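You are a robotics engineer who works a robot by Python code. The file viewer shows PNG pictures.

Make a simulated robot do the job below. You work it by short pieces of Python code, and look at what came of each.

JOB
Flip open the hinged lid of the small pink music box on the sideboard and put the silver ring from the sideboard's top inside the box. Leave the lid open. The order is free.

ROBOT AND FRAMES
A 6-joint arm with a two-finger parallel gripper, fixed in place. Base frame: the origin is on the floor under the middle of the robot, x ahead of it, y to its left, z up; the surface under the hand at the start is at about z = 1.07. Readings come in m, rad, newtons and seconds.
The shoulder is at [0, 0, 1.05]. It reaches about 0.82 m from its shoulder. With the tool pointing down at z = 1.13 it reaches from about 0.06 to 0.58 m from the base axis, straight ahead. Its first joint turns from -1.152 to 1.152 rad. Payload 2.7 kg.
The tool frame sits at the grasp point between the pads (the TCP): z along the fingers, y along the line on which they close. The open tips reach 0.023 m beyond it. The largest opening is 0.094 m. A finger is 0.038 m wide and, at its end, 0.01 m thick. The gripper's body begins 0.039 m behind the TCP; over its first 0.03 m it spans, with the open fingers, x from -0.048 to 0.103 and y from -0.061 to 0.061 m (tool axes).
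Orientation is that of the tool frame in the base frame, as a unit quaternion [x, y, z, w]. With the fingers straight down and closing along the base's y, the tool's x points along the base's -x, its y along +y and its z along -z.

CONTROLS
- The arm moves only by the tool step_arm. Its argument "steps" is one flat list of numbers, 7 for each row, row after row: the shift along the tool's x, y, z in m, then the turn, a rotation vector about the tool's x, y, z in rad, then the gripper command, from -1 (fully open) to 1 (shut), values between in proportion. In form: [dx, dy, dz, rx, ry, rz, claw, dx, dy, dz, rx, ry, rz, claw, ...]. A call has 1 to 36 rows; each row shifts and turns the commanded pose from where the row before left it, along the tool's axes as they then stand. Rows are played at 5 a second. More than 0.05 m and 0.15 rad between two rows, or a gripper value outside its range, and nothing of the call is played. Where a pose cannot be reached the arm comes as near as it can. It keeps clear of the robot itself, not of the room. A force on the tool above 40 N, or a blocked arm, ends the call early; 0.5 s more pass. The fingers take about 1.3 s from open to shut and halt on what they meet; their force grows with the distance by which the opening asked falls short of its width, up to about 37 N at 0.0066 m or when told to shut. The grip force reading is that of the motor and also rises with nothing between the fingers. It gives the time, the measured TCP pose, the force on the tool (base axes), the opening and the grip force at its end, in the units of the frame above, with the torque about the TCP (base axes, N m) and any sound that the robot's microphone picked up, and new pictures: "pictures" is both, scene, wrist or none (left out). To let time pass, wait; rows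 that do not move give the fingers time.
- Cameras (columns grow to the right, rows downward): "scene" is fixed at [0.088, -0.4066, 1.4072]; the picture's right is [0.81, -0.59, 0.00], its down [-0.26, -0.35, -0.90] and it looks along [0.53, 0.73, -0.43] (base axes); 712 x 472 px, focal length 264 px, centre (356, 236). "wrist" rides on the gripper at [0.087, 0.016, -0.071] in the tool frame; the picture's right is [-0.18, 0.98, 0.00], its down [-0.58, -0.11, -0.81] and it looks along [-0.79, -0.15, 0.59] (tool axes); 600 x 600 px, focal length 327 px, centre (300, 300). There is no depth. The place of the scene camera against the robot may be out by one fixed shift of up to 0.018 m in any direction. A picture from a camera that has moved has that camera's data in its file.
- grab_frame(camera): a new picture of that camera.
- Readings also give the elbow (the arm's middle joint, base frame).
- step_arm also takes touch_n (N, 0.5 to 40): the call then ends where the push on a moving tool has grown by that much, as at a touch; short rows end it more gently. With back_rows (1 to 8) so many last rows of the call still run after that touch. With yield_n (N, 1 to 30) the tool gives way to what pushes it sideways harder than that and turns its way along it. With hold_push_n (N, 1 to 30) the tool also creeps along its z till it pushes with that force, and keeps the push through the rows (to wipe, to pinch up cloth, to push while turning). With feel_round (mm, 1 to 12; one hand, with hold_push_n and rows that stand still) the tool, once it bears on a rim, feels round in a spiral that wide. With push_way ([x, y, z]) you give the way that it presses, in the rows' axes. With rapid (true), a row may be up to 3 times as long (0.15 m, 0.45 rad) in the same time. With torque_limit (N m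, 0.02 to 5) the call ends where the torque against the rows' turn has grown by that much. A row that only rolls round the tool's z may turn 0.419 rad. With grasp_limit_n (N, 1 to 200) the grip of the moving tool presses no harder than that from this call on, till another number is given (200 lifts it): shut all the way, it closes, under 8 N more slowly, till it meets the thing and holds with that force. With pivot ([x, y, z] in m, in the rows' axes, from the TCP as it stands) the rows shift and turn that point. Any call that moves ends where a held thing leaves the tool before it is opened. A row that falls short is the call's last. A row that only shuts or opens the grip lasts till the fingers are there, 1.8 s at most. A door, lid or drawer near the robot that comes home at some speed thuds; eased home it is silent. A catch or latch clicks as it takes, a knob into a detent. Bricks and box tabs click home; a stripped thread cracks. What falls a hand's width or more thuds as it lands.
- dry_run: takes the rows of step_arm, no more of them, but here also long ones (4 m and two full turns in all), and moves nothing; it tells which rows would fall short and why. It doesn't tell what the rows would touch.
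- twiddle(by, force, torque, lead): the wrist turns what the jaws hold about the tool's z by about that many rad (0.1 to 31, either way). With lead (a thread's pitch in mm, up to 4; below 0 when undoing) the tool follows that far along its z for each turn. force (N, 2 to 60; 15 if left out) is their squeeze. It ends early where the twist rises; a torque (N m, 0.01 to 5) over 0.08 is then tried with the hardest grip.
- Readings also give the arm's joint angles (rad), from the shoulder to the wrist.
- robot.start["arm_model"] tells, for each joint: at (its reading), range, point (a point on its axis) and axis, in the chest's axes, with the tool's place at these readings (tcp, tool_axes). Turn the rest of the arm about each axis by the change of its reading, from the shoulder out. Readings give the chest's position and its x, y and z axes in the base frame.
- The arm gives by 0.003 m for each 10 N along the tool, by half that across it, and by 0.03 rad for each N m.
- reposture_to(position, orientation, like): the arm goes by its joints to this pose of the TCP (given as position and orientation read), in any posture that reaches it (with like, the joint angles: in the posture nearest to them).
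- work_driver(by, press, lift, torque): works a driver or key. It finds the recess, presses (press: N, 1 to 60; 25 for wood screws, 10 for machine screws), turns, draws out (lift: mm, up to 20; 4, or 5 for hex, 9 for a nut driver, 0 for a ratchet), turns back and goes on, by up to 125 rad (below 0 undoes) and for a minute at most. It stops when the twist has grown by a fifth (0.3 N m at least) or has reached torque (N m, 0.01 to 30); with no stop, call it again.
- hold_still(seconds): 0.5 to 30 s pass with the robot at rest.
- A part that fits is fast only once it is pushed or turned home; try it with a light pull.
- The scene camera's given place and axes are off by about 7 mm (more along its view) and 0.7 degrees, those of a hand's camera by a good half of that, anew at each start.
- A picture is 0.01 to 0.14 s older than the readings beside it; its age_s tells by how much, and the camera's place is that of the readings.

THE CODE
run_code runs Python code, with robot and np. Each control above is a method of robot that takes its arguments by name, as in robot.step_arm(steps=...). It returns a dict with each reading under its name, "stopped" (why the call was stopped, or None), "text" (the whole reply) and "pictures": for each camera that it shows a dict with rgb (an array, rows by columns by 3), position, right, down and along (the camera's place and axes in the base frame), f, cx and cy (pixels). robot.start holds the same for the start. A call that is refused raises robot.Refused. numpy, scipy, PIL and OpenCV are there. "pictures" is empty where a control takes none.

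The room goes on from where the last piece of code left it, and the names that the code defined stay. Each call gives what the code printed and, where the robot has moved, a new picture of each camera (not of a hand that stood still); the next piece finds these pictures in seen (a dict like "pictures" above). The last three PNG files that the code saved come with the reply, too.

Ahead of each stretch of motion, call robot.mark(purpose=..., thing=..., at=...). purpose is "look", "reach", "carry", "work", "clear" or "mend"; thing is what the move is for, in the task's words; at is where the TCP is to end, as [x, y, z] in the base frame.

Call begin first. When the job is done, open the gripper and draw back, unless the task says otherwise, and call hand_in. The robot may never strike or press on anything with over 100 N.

Request:
begin()

```text
The code runs in /workdir/runs/start0.
time: 0.0
position: [0.2462, -0.1602, 1.3612]
orientation: [0.0, 1.0, 0.0, 0.0]
contact_force: [-0.3, -0.3, 0.8]
ft_torque: [0.02, -0.01, 0.03]
gripper_width: 0.094
gripper_force: 0.0
joint angles: [0.41, -0.052, 0.0, 1.187, 0.0, 2.007, -0.41]
elbow: [0.0104, -0.0048, 1.37]
chest position: [-0.0003, -0.0001, 1.051]
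chest axes: [[1.0, 0.0, 0.0], [0.0, 1.0, 0.0], [0.0, 0.0, 1.0]]
at 0 s; pictures: scene, wrist
```

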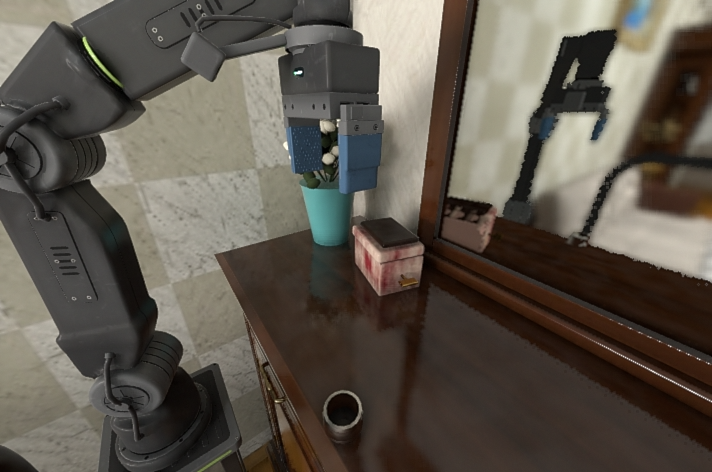

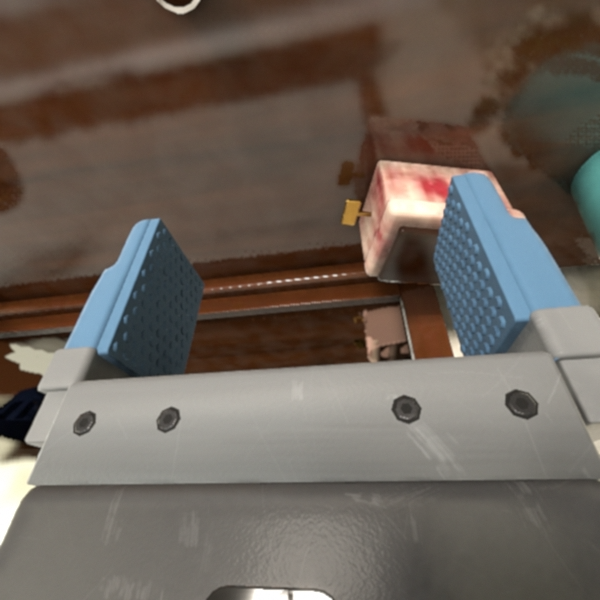

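```python
from PIL import Image
import cv2, json
print(robot.start.keys())
print(robot.start['arm_model'])
P=robot.start['pictures']
for k,p in P.items():
    print(k,{a:b for a,b in p.items() if a!='rgb'})
def crop(p,box,s,name):
    im=Image.fromarray(p['rgb']).crop(box)
    im=im.resize((im.width*s,im.height*s),Image.BICUBIC); im.save(name)
crop(P['scene'],(330,195,450,310),8,'a.png')
crop(P['scene'],(300,370,390,460),8,'b.png')
crop(P['wrist'],(320,110,560,350),4,'c.png')
```

```text
dict_keys(['stopped', 'text', 'time', 'position', 'orientation', 'contact_force', 'ft_torque', 'gripper_width', 'gripper_force', 'joint angles', 'elbow', 'chest position', 'chest axes', 'pictures', 'arm_model'])
{'at': [0.41033, -0.05288, 0.0, 1.18665, -0.00017, 2.0073, -0.41033], 'range': [[-1.11701, 1.11701], [-1.46608, 2.05949], [0.0, 0.0], [0.03491, 2.56563], [-2.86234, 2.86234], [-2.00713, 2.00713], [-3.00197, 3.00197]], 'point': [[0.0, 0.0, -0.117], [0.0, 0.0, 0.0], [-0.0046, 0.002, 0.0959], [0.0103, -0.0045, 0.321], [0.0845, -0.0367, 0.3899], [0.2459, -0.16, 0.482], [0.2459, -0.16, 0.417]], 'axis': [[0.0, 0.0, -1.0], [0.3989, 0.917, 0.0], [0.0, 0.0, 0.0], [0.3989, 0.917, 0.0], [0.8308, -0.3614, 0.4232], [0.399, 0.917, -0.0001], [0.0003, -0.0003, -1.0]], 'slides': [False, False, False, False, False, False, False], 'tcp': [0.2459, -0.16, 0.31], 'tool_axes': [[-1.0, 0.0, -0.0003], [0.0, 1.0, -0.0003], [0.0003, -0.0003, -1.0]]}
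scene {'position': array([ 0.088 , -0.4066,  1.4072]), 'right': array([ 0.8081, -0.589 ,  0.    ]), 'down': array([-0.2552, -0.3501, -0.9013]), 'along': array([ 0.5309,  0.7283, -0.4333]), 'f': 264.4, 'cx': 356.0, 'cy': 236.0, 'age_s': 0.029}
wrist {'position': array([ 0.1593, -0.144 ,  1.431 ]), 'right': array([ 1.846e-01,  9.828e-01, -5.000e-04]), 'down': array([ 0.5804, -0.1086,  0.807 ]), 'along': array([ 0.7931, -0.1492, -0.5905]), 'f': 326.8, 'cx': 300.0, 'cy': 300.0, 'age_s': 0.037}
at 0 s; pictures: a.png, b.png, c.png
```

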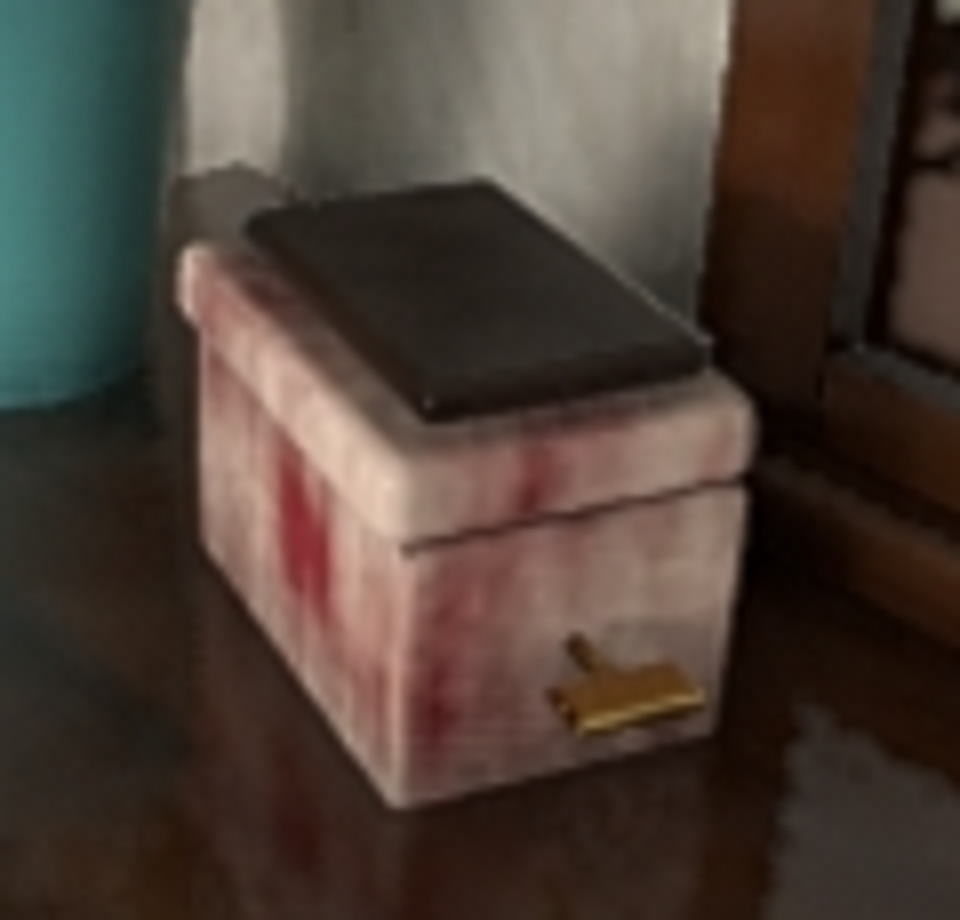

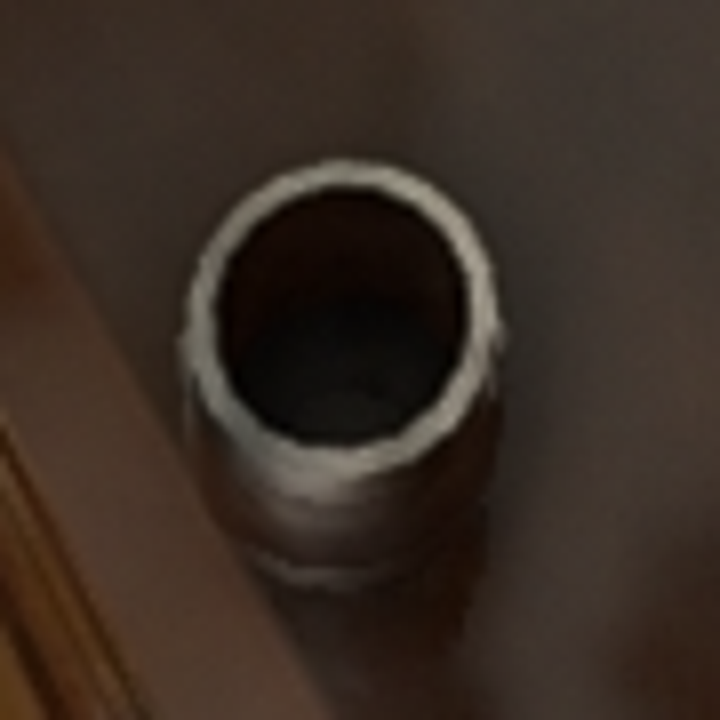

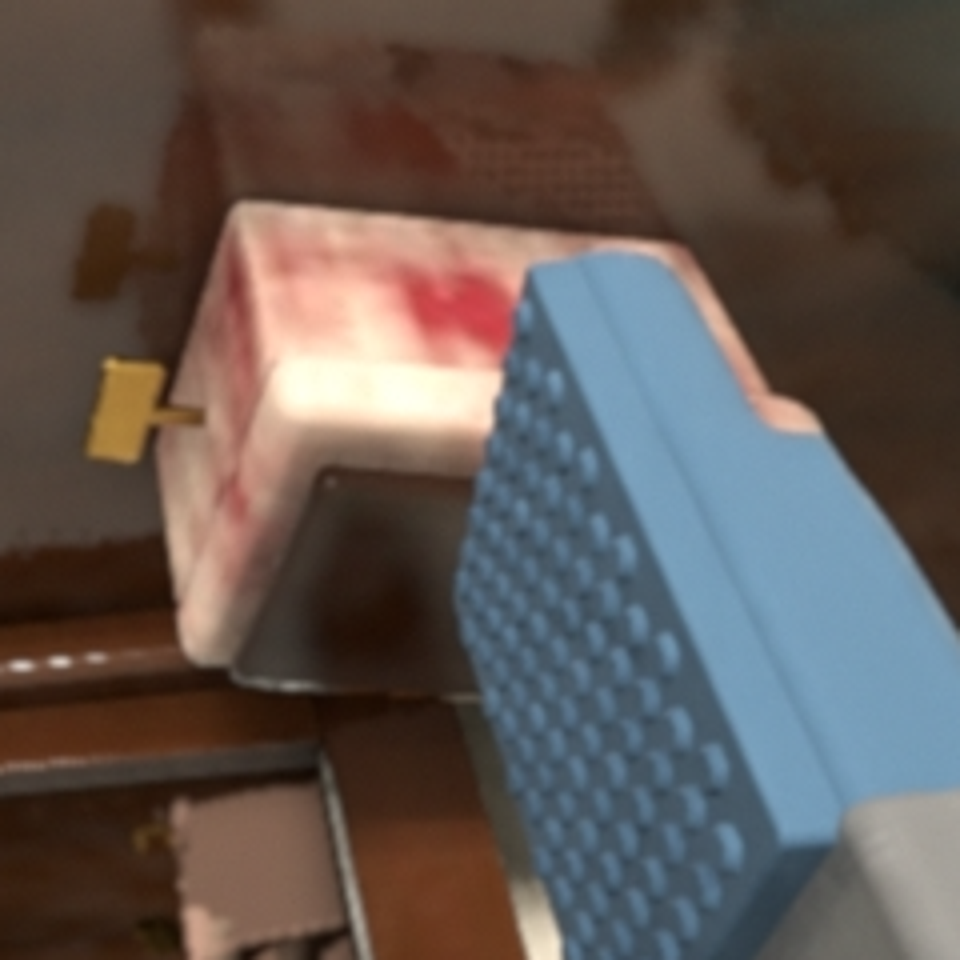

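```python
np.set_printoptions(precision=4,suppress=True)
def ray(p,u,v):
    d=np.array(p['along'])+np.array(p['right'])*(u-p['cx'])/p['f']+np.array(p['down'])*(v-p['cy'])/p['f']
    return np.array(p['position']),d/np.linalg.norm(d)
def onz(p,u,v,z):
    o,d=ray(p,u,v); return o+d*(z-o[2])/d[2]
def tri(*obs):
    A=np.zeros((3,3));b=np.zeros(3);R=[]
    for p,u,v in obs:
        o,d=ray(p,u,v);M=np.eye(3)-np.outer(d,d);A+=M;b+=M@o;R.append((o,M))
    x=np.linalg.solve(A,b)
    return x,[round(float(np.linalg.norm(M@(x-o))),4) for o,M in R]
def proj(p,X):
    d=np.array(X)-p['position'];z=d@p['along']
    return np.array([p['cx']+p['f']*(d@p['right'])/z,p['cy']+p['f']*(d@p['down'])/z])
S0,W0=P['scene'],P['wrist']
print('FR bottom',tri((S0,379.75,296),(W0,379.25,160.5)))
print('FL bottom',tri((S0,355.4,263.5),(W0,491.25,171.25)))
print('plate FR',tri((S0,330+428/8,195+402/8),(W0,402.75,230.75)))
print('plate BR',tri((S0,330+708/8,195+345/8),(W0,320+236/4,110+682/4)))
print('key front out',tri((S0,330+580/8,195+725/8),(W0,320+108/4,110+362/4)))
print('key back out',tri((S0,330+702/8,195+695/8),(W0,320+86/4,110+458/4)))
print('lid FR low',tri((S0,330+385/8,195+552/8),(W0,320+275/4,110+362/4)))
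print('lid FL low',tri((S0,330+183/8,195+312/8),(W0,320+790/4,110+397/4)))
print('ring far',tri((S0,330+0,0),(W0,0,0)) if 0 else '')
for z in (1.06,1.07,1.08):
    print(z,[onz(S0,*q,z) for q in [(379.75,296),(355.4,263.5),(419.75,286.6)]],[onz(W0,*q,z) for q in [(379.25,160.5),(491.25,171.25)]])
for z in (1.07,1.08,1.09,1.1):
    print(z,onz(S0,300+343/8,370+317/8,z),onz(S0,300+187/8,370+317/8,z),onz(S0,300+498/8,370+317/8,z),onz(W0,180,13,z))
crop(W0,(130,0,230,60),8,'a.png')
crop(S0,(200,100,560,472),3,'b.png')
```

```text
FR bottom (array([ 0.3816, -0.091 ,  1.0705]), [0.0045, 0.0045])
FL bottom (array([0.4207, 0.0434, 1.0672]), [0.0065, 0.0065])
plate FR (array([ 0.3919, -0.0835,  1.1804]), [0.0052, 0.0052])
plate BR (array([ 0.4603, -0.1071,  1.1852]), [0.0051, 0.0051])
key front out (array([ 0.3976, -0.1336,  1.1143]), [0.0042, 0.0042])
key back out (array([ 0.4296, -0.1426,  1.1155]), [0.0052, 0.0052])
lid FR low (array([ 0.3737, -0.0929,  1.1515]), [0.0066, 0.0066])
lid FL low (array([0.4084, 0.0373, 1.1534]), [0.006, 0.006])
ring far 
1.06 [array([ 0.385 , -0.0822,  1.06  ]), array([0.419 , 0.0501, 1.06  ]), array([ 0.476, -0.109,  1.06 ])] [array([ 0.3934, -0.0902,  1.06  ]), array([0.4338, 0.0474, 1.06  ])]
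1.07 [array([ 0.3764, -0.0915,  1.07  ]), array([0.4095, 0.0369, 1.07  ]), array([ 0.4648, -0.1176,  1.07  ])] [array([ 0.3871, -0.0917,  1.07  ]), array([0.4264, 0.0422, 1.07  ])]
1.08 [array([ 0.3679, -0.1009,  1.08  ]), array([0.4   , 0.0238, 1.08  ]), array([ 0.4536, -0.1261,  1.08  ])] [array([ 0.3808, -0.0931,  1.08  ]), array([0.419 , 0.0371, 1.08  ])]
1.07 [ 0.1943 -0.233   1.07  ] [ 0.1747 -0.2188  1.07  ] [ 0.2138 -0.2472  1.07  ] [ 0.2192 -0.2592  1.07  ]
1.08 [ 0.1912 -0.2382  1.08  ] [ 0.1721 -0.2243  1.08  ] [ 0.2101 -0.252   1.08  ] [ 0.2176 -0.2561  1.08  ]
1.09 [ 0.188  -0.2433  1.09  ] [ 0.1696 -0.2299  1.09  ] [ 0.2063 -0.2567  1.09  ] [ 0.2159 -0.2529  1.09  ]
1.1 [ 0.1849 -0.2485  1.1   ] [ 0.167  -0.2355  1.1   ] [ 0.2026 -0.2614  1.1   ] [ 0.2142 -0.2497  1.1   ]
at 0 s; pictures: a.png, b.png
```

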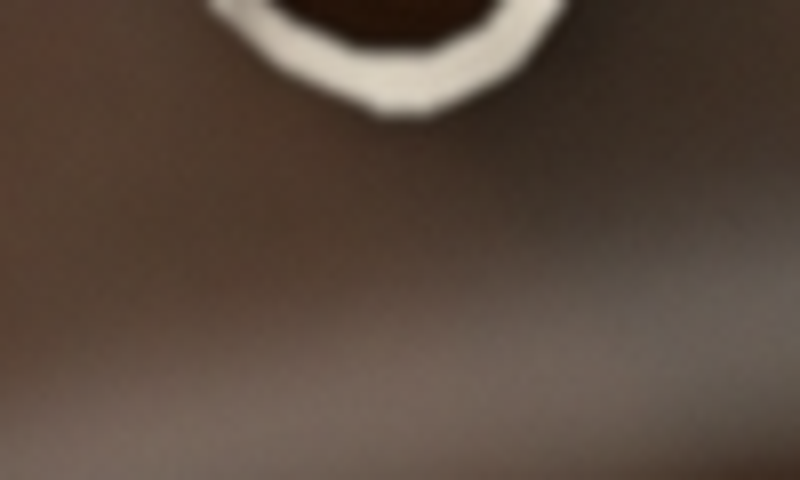

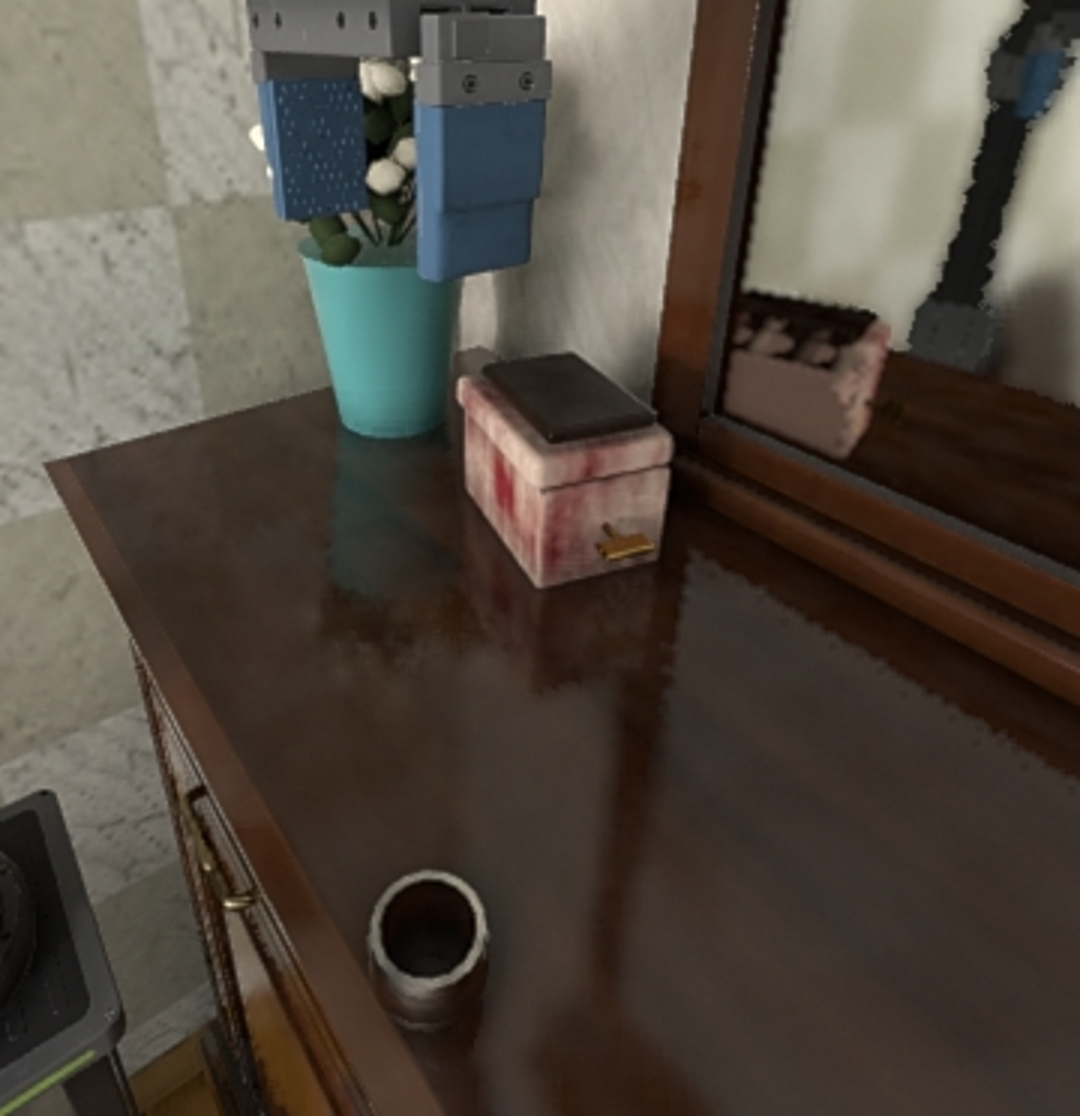

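```python
def avg(cam,n=6):
    fr=[robot.grab_frame(camera=cam)['pictures'][cam] for _ in range(n)]
    p=dict(fr[-1]); p['rgb']=np.clip(np.mean([f['rgb'].astype(float) for f in fr],0)+.5,0,255).astype(np.uint8); return p
S0=avg('scene');W0=avg('wrist')
print('front edge',onz(S0,215.5,254.7,1.07),onz(S0,322,470,1.07))
print('mirror base',onz(S0,428,268,1.07),onz(S0,560,348,1.07),onz(S0,711,438,1.07))
print('mirror base W',onz(W0,0,287,1.07),onz(W0,360,262,1.07))
print('vase',onz(S0,314,240,1.07),onz(S0,330,246,1.07),onz(S0,348,240,1.07))
T=np.array(robot.start['position'])
im=cv2.resize(S0['rgb'][80:210,270:400],None,fx=8,fy=8,interpolation=cv2.INTER_CUBIC)
for x in(-.019,.019):
  for y in(-.057,-.047,.047,.057):
    q=(proj(S0,T+[x,y,-.023])-[270,80])*8
    cv2.circle(im,tuple(int(a) for a in q),3,(255,0,0),-1)
Image.fromarray(im).save('a.png')
im=cv2.resize(W0['rgb'],None,fx=2,fy=2,interpolation=cv2.INTER_CUBIC)
for x in(-.019,.019):
  for y in(-.057,-.047,.047,.057):
    q=(proj(W0,T+[x,y,-.023]))*2
    cv2.circle(im,tuple(int(a) for a in q),3,(255,0,0),-1)
Image.fromarray(im).save('b.png')
def cropg(p,box,s,name,g=1.0):
    a=p['rgb'][box[1]:box[3],box[0]:box[2]]
    a=(255*(a/255.)**g).astype(np.uint8)
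    im=cv2.resize(a,None,fx=s,fy=s,interpolation=cv2.INTER_CUBIC);Image.fromarray(im).save(name);return im
cropg(S0,(340,185,510,305),7,'c.png',0.65);
```

```text
front edge [0.1446 0.283  1.07  ] [ 0.1431 -0.2712  1.07  ]
mirror base [ 0.5357 -0.0799  1.07  ] [ 0.5208 -0.3547  1.07  ] [ 0.5151 -0.5058  1.07  ]
mirror base W [ 0.5078 -0.7516  1.07  ] [ 0.5599 -0.1209  1.07  ]
vase [0.3888 0.2095 1.07  ] [0.4067 0.1511 1.07  ] [0.4672 0.1523 1.07  ]
at 0 s; pictures: a.png, b.png, c.png
```

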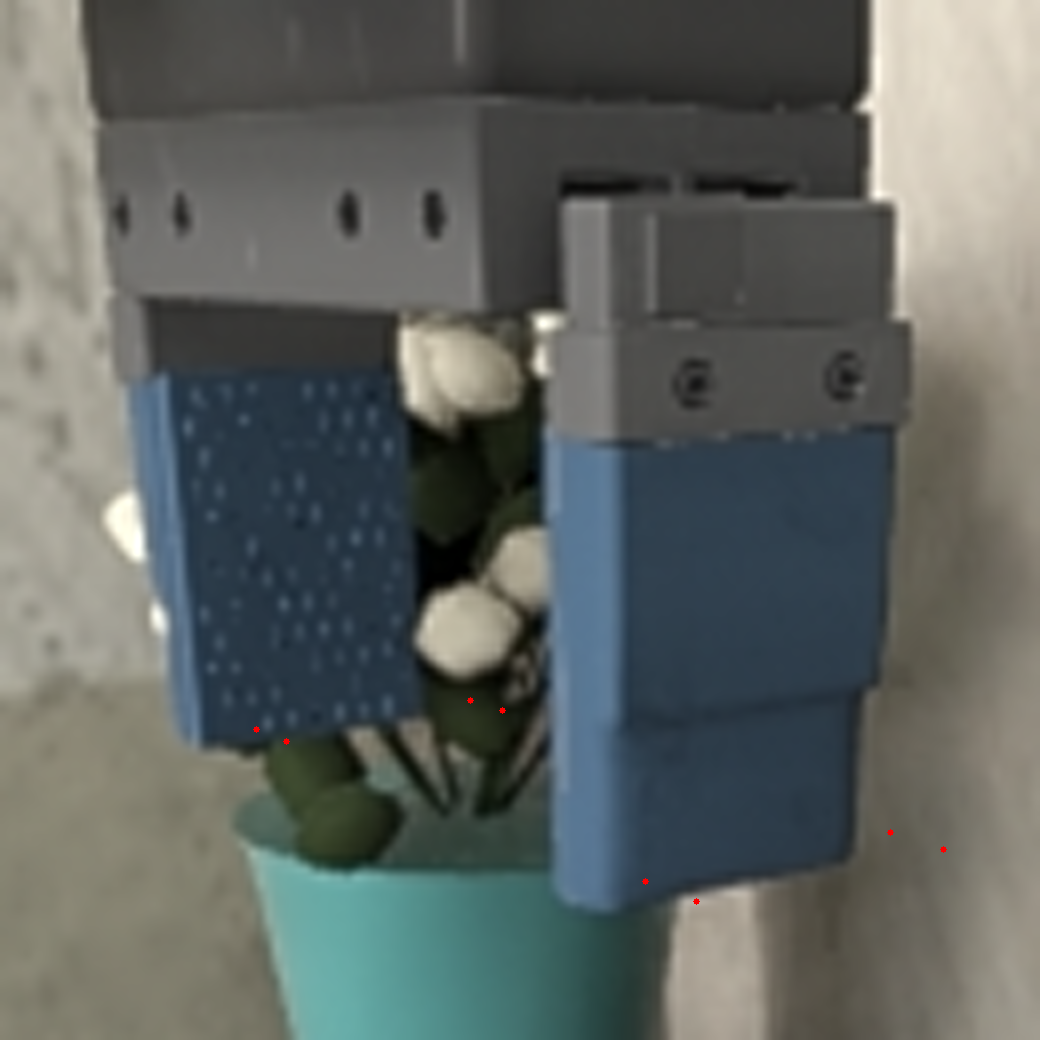

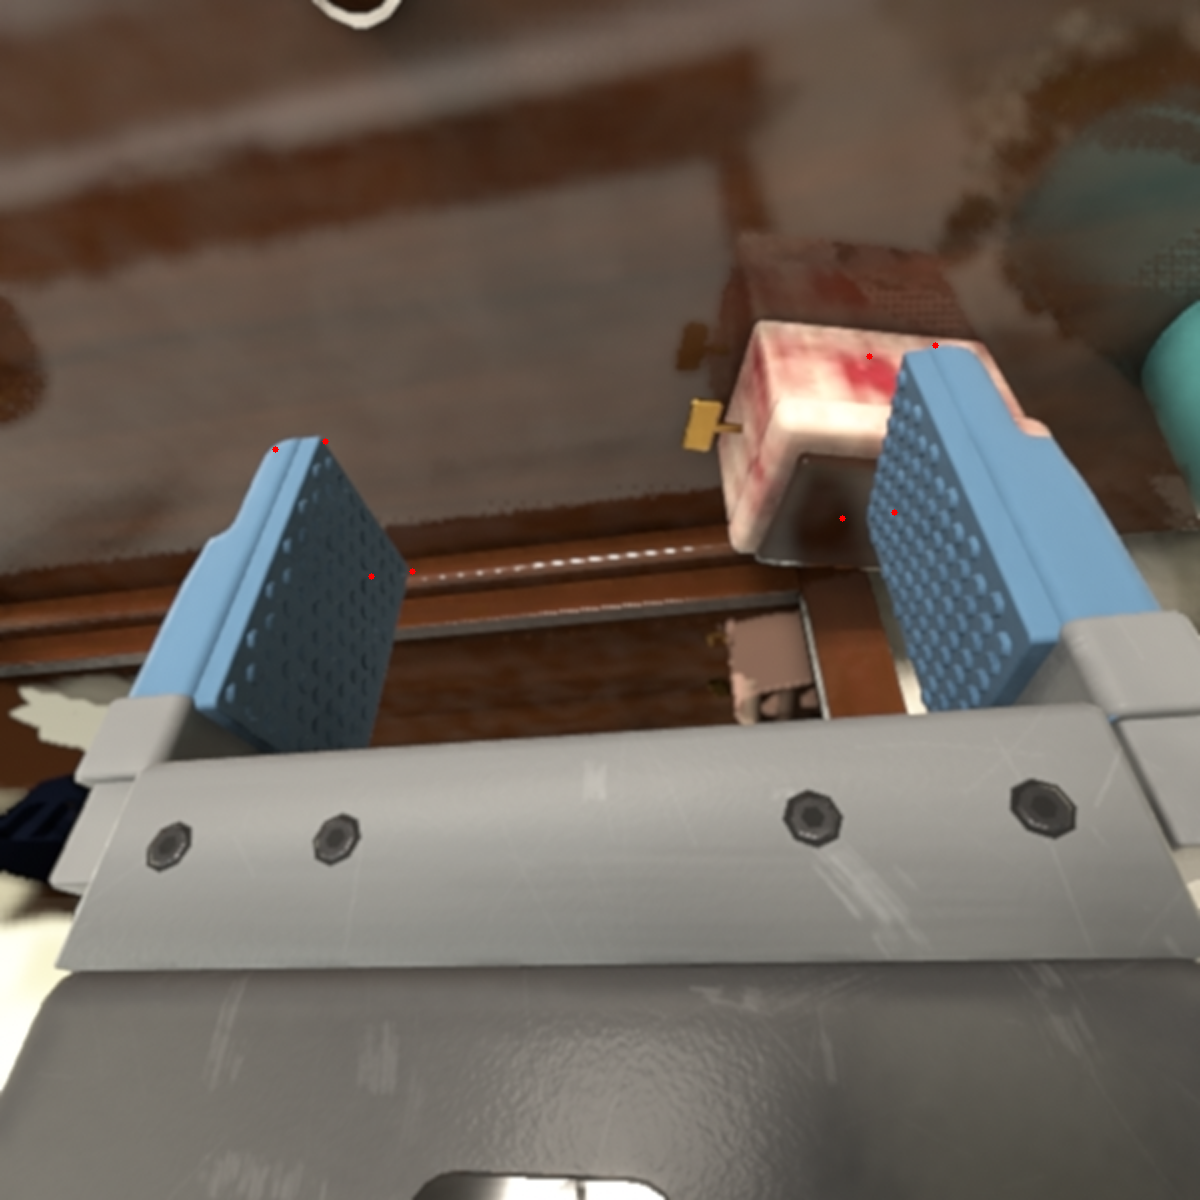

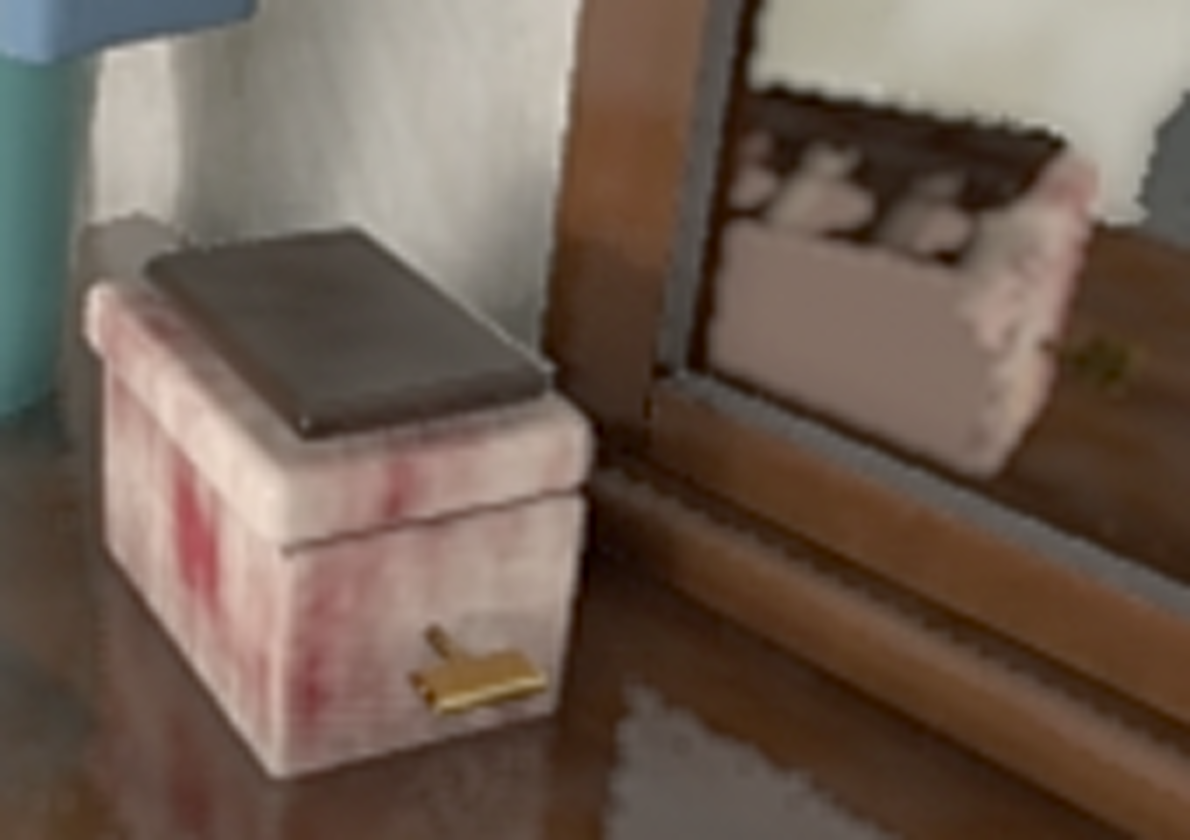

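```python
cropg(S0,(160,0,400,130),5,'a.png',0.65);
cropg(W0,(335,150,455,290),8,'b.png',1.3);
cropg(S0,(345,210,430,302),12,'c.png',0.7);
```

```text
at 0 s; pictures: a.png, b.png, c.png
```

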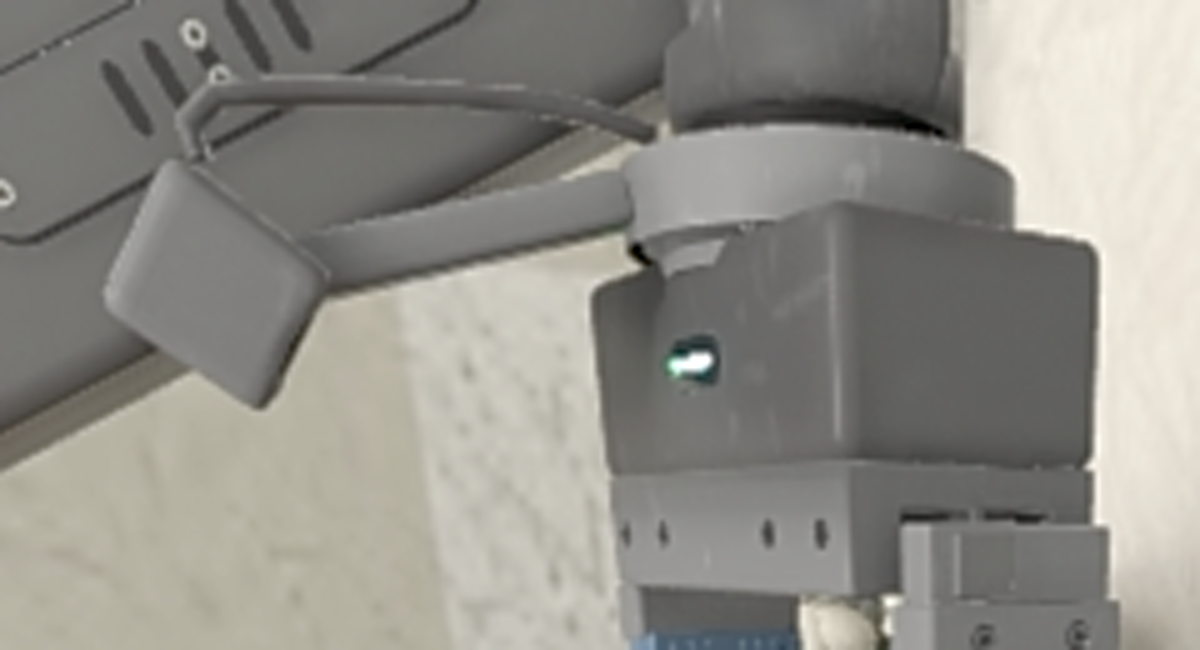

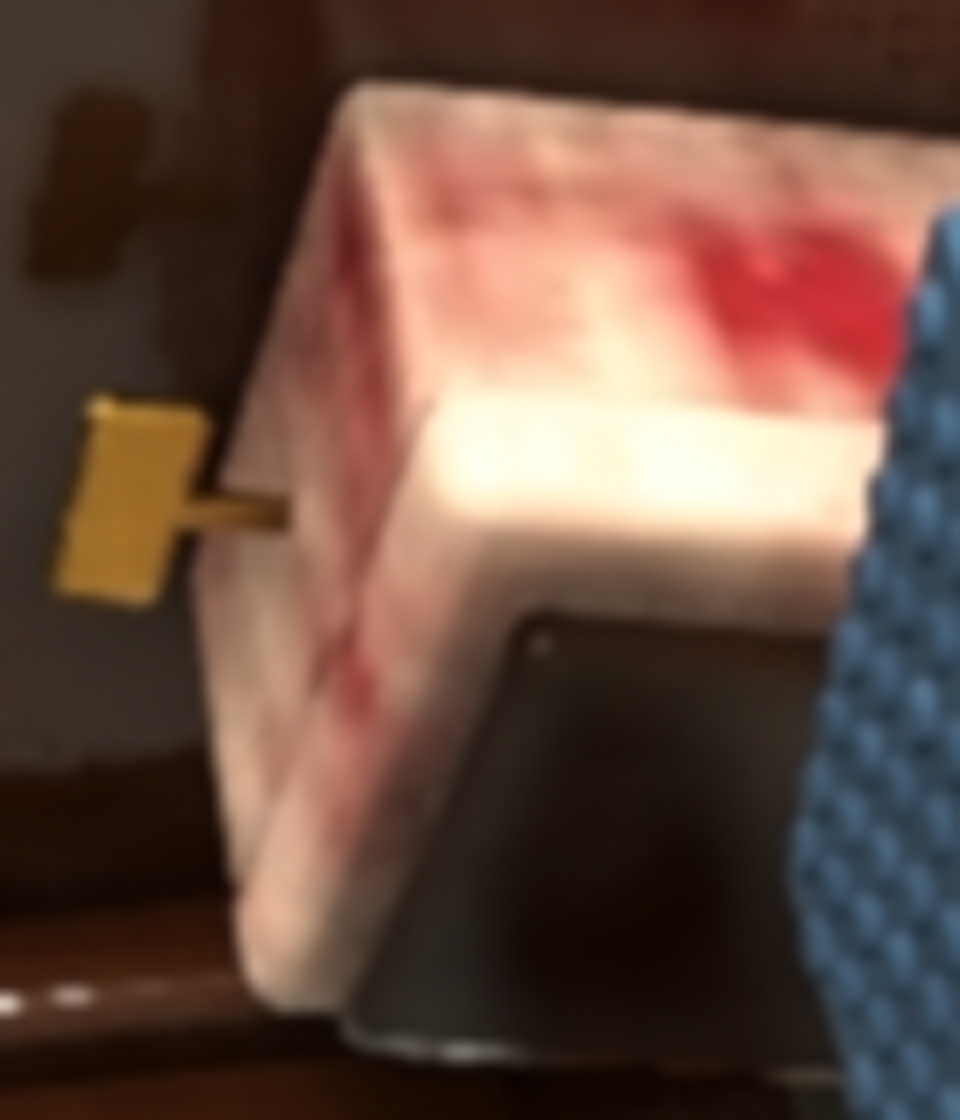

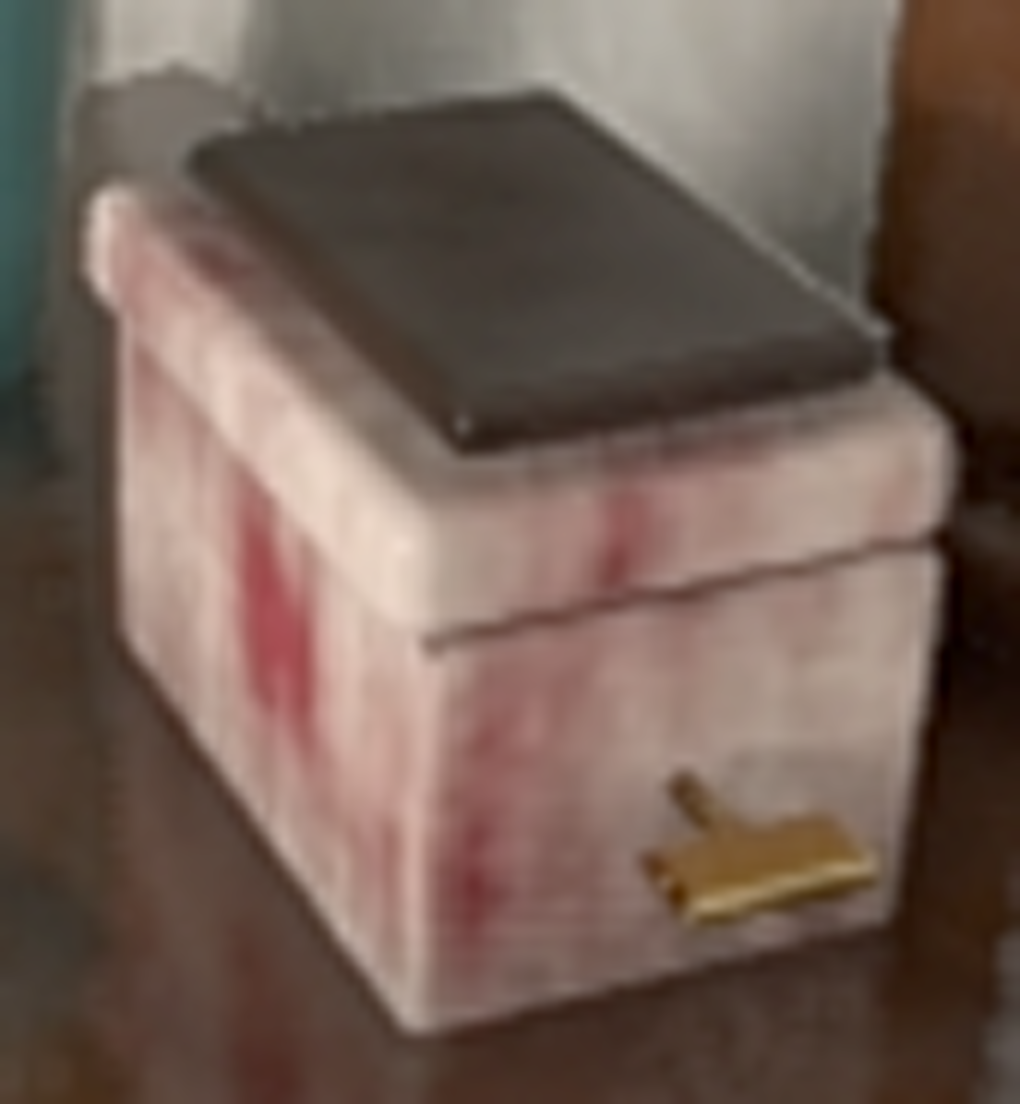

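```python
from scipy.spatial.transform import Rotation as Rot, Slerp
from scipy.optimize import least_squares
def pose(r): return np.array(r['position']),Rot.from_quat(r['orientation'])
T0,R0=pose(robot.start)
W0['T'],W0['R'],W0['cam']=T0,R0,'w'; S0['T'],S0['R'],S0['cam']=T0,R0,'s'
par=dict(sx=(0,.011),sy=(0,.011),sz=(0,.011),sa=(0,.009),sb=(0,.009),sc=(0,.009),
 wx=(0,.003),wy=(0,.003),wz=(0,.003),wa=(0,.005),wb=(0,.005),wc=(0,.005),
 bx=(.385,.1),by=(-.095,.1),tz=(1.07,.005),yaw=(-.27,.3),W=(.135,.1),D=(.092,.1),H=(.082,.1),oh=(.007,.02),
 g=(.048,.002),fw=(.019,.0007),ft=(.023,.0007))
def fix(p,q):
    p2=dict(p)
    if p['cam']=='s':
        dp=np.array([q['sx'],q['sy'],q['sz']]);dr=Rot.from_rotvec([q['sa'],q['sb'],q['sc']])
    else:
        dp=p['R'].apply([q['wx'],q['wy'],q['wz']]);dr=Rot.from_rotvec(p['R'].apply([q['wa'],q['wb'],q['wc']]))
    p2['position']=p['position']+dp
    for k in('right','down','along'):p2[k]=dr.apply(np.array(p[k]))
    return p2
def B(q,a,b,h):
    c,s=np.cos(q['yaw']),np.sin(q['yaw'])
    return np.array([q['bx']+a*c-b*s,q['by']+a*s+b*c,q['tz']+h])
def F(p,q,sx,sy): return p['T']+p['R'].apply([sx*q['fw'],sy*q['g'],q['ft']])
sc=lambda x,y:(345+x/12,210+y/12)
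wb=lambda x,y:(335+x/8,150+y/8)
pts=[(S0,lambda q:F(S0,q,1,1),(270+201/8,80+748/8),.5),(S0,lambda q:F(S0,q,-1,1),(270+423/8,80+716/8),.5),
(S0,lambda q:F(S0,q,1,-1),(270+555/8,80+895/8),.5),
(W0,lambda q:F(W0,q,1,-1),(322/2,437/2),1),(W0,lambda q:F(W0,q,-1,-1),(408/2,570/2),1),(W0,lambda q:F(W0,q,1,1),(904/2,353/2),1),(W0,lambda q:F(W0,q,-1,1),(867/2,518/2),1.5),
(S0,lambda q:B(q,0,0,0),sc(415,1038),.5),(S0,lambda q:B(q,0,q['W'],0),sc(120,640),.5),(S0,lambda q:B(q,q['D'],0,0),sc(895,918),.5),
(S0,lambda q:B(q,0,0,q['H']),sc(424,652),.5),(S0,lambda q:B(q,q['D'],0,q['H']),sc(945,543),.5),
(W0,lambda q:B(q,0,0,0),wb(350,80),.5),(W0,lambda q:B(q,q['D'],0,0),wb(190,562),.8),(W0,lambda q:B(q,0,q['W'],0),(491.25,171),.7),
(W0,lambda q:B(q,q['D'],0,q['H']),wb(234,905),1),
]
lines=[(S0,lambda q:(B(q,-q['oh'],q['W'],0),B(q,-q['oh'],q['W'],.1)),sc(82,245),.4),
(S0,lambda q:(B(q,0,q['W'],0),B(q,0,q['W'],.1)),sc(117,400),.3),
(W0,lambda q:(B(q,-q['oh'],0,q['H']+.003),B(q,-q['oh'],.1,q['H']+.003)),wb(750,412),.7),
(W0,lambda q:(B(q,0,0,q['H']),B(q,.1,0,q['H'])),wb(345,625),.7)]
pairs=[[(S0,sc(690,915)),(W0,wb(95,400))],[(S0,sc(878,862)),(W0,wb(52,590))],[(S0,sc(680,783)),(W0,wb(285,513))],[(S0,sc(463,422)),(W0,wb(541,643))]]
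def solve():
    names=list(par)
    def res(x):
        q=dict(zip(names,x));r=[(q[k]-par[k][0])/par[k][1] for k in names]
        C={}
        def cam(p):
            if id(p) not in C:C[id(p)]=fix(p,q)
            return C[id(p)]
        for p,f,uv,s in pts:r+=list((proj(cam(p),f(q))-uv)/s)
        for p,f,uv,s in lines:
            a,b=[proj(cam(p),X) for X in f(q)];d=(b-a)/np.linalg.norm(b-a);e=np.array(uv)-a
            r.append((d[0]*e[1]-d[1]*e[0])/s)
        for ob in pairs:
            X,_=tri(*[(cam(p),*uv) for p,uv in ob])
            for p,uv in ob:r+=list((proj(cam(p),X)-uv)/.8)
        return np.array(r)
    s=least_squares(res,[par[k][0] for k in names],x_scale=.001)
    sd=np.sqrt(np.diag(np.linalg.inv(s.jac.T@s.jac)))
    print({k:(round(float(v),4),round(float(e),4)) for k,v,e in zip(names,s.x,sd)});print(np.round(s.fun,1))
    return dict(zip(names,s.x))
Q=solve()
Sf=fix(S0,Q)
for uv in [(105,300),(170,160),(262,408),(328,280)]:
    o,d=ray(Sf,160+uv[0]/5,uv[1]/5)
    print([R0.inv().apply(o+d*(y-o[1])/d[1]-T0) for y in (-.165,-.155)])
```

```text
{'sx': (0.009, 0.0025), 'sy': (-0.0049, 0.0036), 'sz': (-0.0004, 0.0018), 'sa': (0.0049, 0.0046), 'sb': (-0.0001, 0.0041), 'sc': (-0.0058, 0.005), 'wx': (-0.0012, 0.0014), 'wy': (-0.0025, 0.0007), 'wz': (0.0015, 0.0016), 'wa': (0.0058, 0.0038), 'wb': (-0.0008, 0.0039), 'wc': (-0.0082, 0.0034), 'bx': (0.387, 0.0028), 'by': (-0.0955, 0.0016), 'tz': (1.0686, 0.0041), 'yaw': (-0.2762, 0.0056), 'W': (0.14, 0.0021), 'D': (0.094, 0.0015), 'H': (0.0771, 0.0014), 'oh': (0.0064, 0.0008), 'g': (0.049, 0.0008), 'fw': (0.019, 0.0003), 'ft': (0.0229, 0.0007)}
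[ 0.8 -0.4 -0.   0.5 -0.  -0.6 -0.4 -0.8  0.5  1.2 -0.2 -1.6  0.  -0.
 -0.3 -0.   0.   0.  -0.  -0.   0.5  0.1 -0.2 -0.4  0.2 -0.6  0.4  0.7
 -0.3 -0.2  0.3  0.6  0.1 -0.3 -0.4  0.   0.2 -0.7  0.7 -0.1 -0.9 -0.1
  0.7  0.7 -0.9 -0.6 -0.3 -0.6 -0.4  0.3  2.   0.1 -0.2  0.8 -0.8 -0.8
 -0.3  0.7 -0.  -0.2  0.2 -0.   0.4 -0.   0.   0.   0.  -0.   0.1  0.
  0.1 -0.   0.1  0.   0.1]
[array([ 0.1175, -0.0048, -0.0773]), array([ 0.1162,  0.0052, -0.0786])]
[array([ 0.1055, -0.0048, -0.0945]), array([ 0.1037,  0.0052, -0.0965])]
[array([ 0.1003, -0.0048, -0.0652]), array([ 0.0983,  0.0052, -0.066 ])]
[array([ 0.0876, -0.0048, -0.0823]), array([ 0.0851,  0.0052, -0.0838])]
at 0 s; pictures: none, as the robot has not moved
```

```python
def toolR(yaw,alpha):
    # fingers point along yaw, alpha below the horizontal
    return Rot.from_euler('z',yaw)*Rot.from_euler('y',-(np.pi/2-alpha))*Rot.from_quat([0,1,0,0])
def claw(w): return float(np.clip(1-2*w/.094,-1,1))
def rows(T,R,way):
    out=[]
    for T2,R2,g in way:
        out+=list(R.inv().apply(T2-T))+list((R.inv()*R2).as_rotvec())+[g];T,R=T2,R2
    return [float(a) for a in out]
def bez(cp,t):
    cp=[np.array(c,float) for c in cp]
    while len(cp)>1: cp=[a*(1-t)+b*t for a,b in zip(cp,cp[1:])]
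    return cp[0]
def ease(t): t=np.clip(t,0,1);return t*t*(3-2*t)
def curve(cp,Ra,Rb,ga,gb,n,rend=1.0):
    ts=np.linspace(0,1,300);X=np.array([bez(cp,t) for t in ts]);L=np.r_[0,np.cumsum(np.linalg.norm(np.diff(X,axis=0),axis=1))]
    sl=Slerp([0,1],Rot.concatenate([Ra,Rb]));w=[]
    for i in range(1,n+1):
        e=ease(i/n);w.append((bez(cp,np.interp(e*L[-1],L,ts)),sl(float(ease(i/n/rend))),ga+(gb-ga)*e))
    return w
AL=np.radians(39)
R1=toolR(Q['yaw'],AL)
CORN=np.array([-.019,0,.023])
T1=B(Q,-.035,Q['W']/2,Q['H']-.007)-R1.apply(CORN)
fw=np.array([np.cos(Q['yaw']),np.sin(Q['yaw']),0])
G=claw(.068)
way=curve([T0,T1-fw*.05+[0,0,.04],T1],R0,R1,G,G,12)
print(T1)
print(robot.dry_run(steps=rows(T0,R0,way))['text'])
def arc(q,th,r): return B(q,q['D']-r*np.cos(th),q['W']/2,q['H']+r*np.sin(th))
w2=way+[(arc(Q,np.radians(a),.096)-R1.apply(CORN),R1,G) for a in range(-5,116,10)]
print(robot.dry_run(steps=rows(T0,R0,w2))['text'])
```

```text
[ 0.3437 -0.0105  1.1384]
every row is in reach
every row is in reach
at 0 s; pictures: scene, wrist
```

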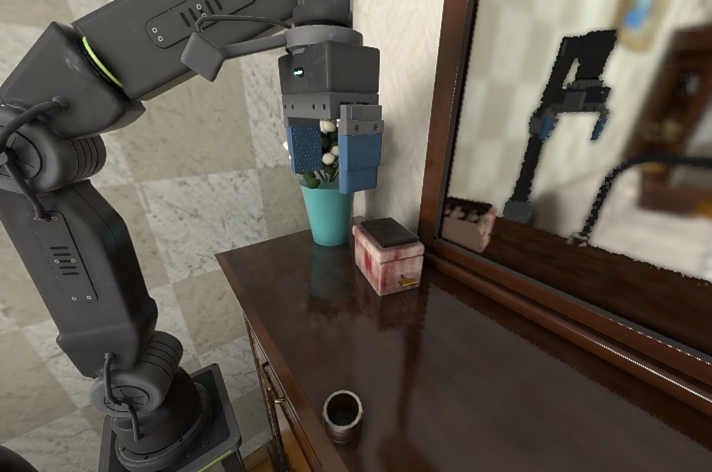

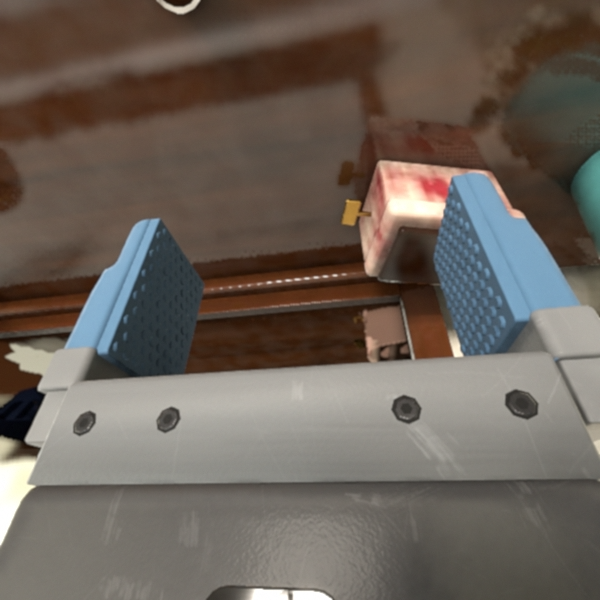

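```python
T1=B(Q,-.035,Q['W']/2,Q['H']+.003)-R1.apply(CORN)
way=curve([T0,T1-fw*.045+[0,0,.035],T1],R0,R1,G,G,12)
robot.mark(purpose='reach',thing='lid of the music box',at=[float(a) for a in T1])
r=robot.step_arm(steps=rows(T0,R0,way));print(r['text'])
def snap(r):
    T,R=pose(r);s=avg('scene',4);w=avg('wrist',4)
    s.update(T=T,R=R,cam='s');w.update(T=T,R=R,cam='w');return s,w
S1,W1=snap(r);r1=r
print(T1,(R1.inv()*pose(r)[1]).as_rotvec())
cropg(S1,(290,205,430,320),8,'a.png',0.7);
cropg(W1,(0,0,600,600),2,'b.png',1);
```

```text
time: 2.8
position: [0.3431, -0.0085, 1.1452]
orientation: [0.125, 0.895, -0.059, 0.424]
contact_force: [0.8, -0.3, 0.3]
ft_torque: [0.0, 0.0, 0.02]
gripper_width: 0.068
gripper_force: 0.0
joint angles: [-0.23, -0.391, 0.0, 2.496, -1.082, 0.44, 1.379]
elbow: [-0.0936, -0.0197, 1.3536]
joints allow a turn about the tool's z of: [1.571, -4.363]
chest position: [-0.0003, -0.0001, 1.051]
chest axes: [[1.0, 0.0, 0.0], [0.0, 1.0, 0.0], [0.0, 0.0, 1.0]]
[ 0.3437 -0.0105  1.1484] [0.0007 0.0053 0.001 ]
at 3 s; pictures: scene, wrist, a.png, b.png
```

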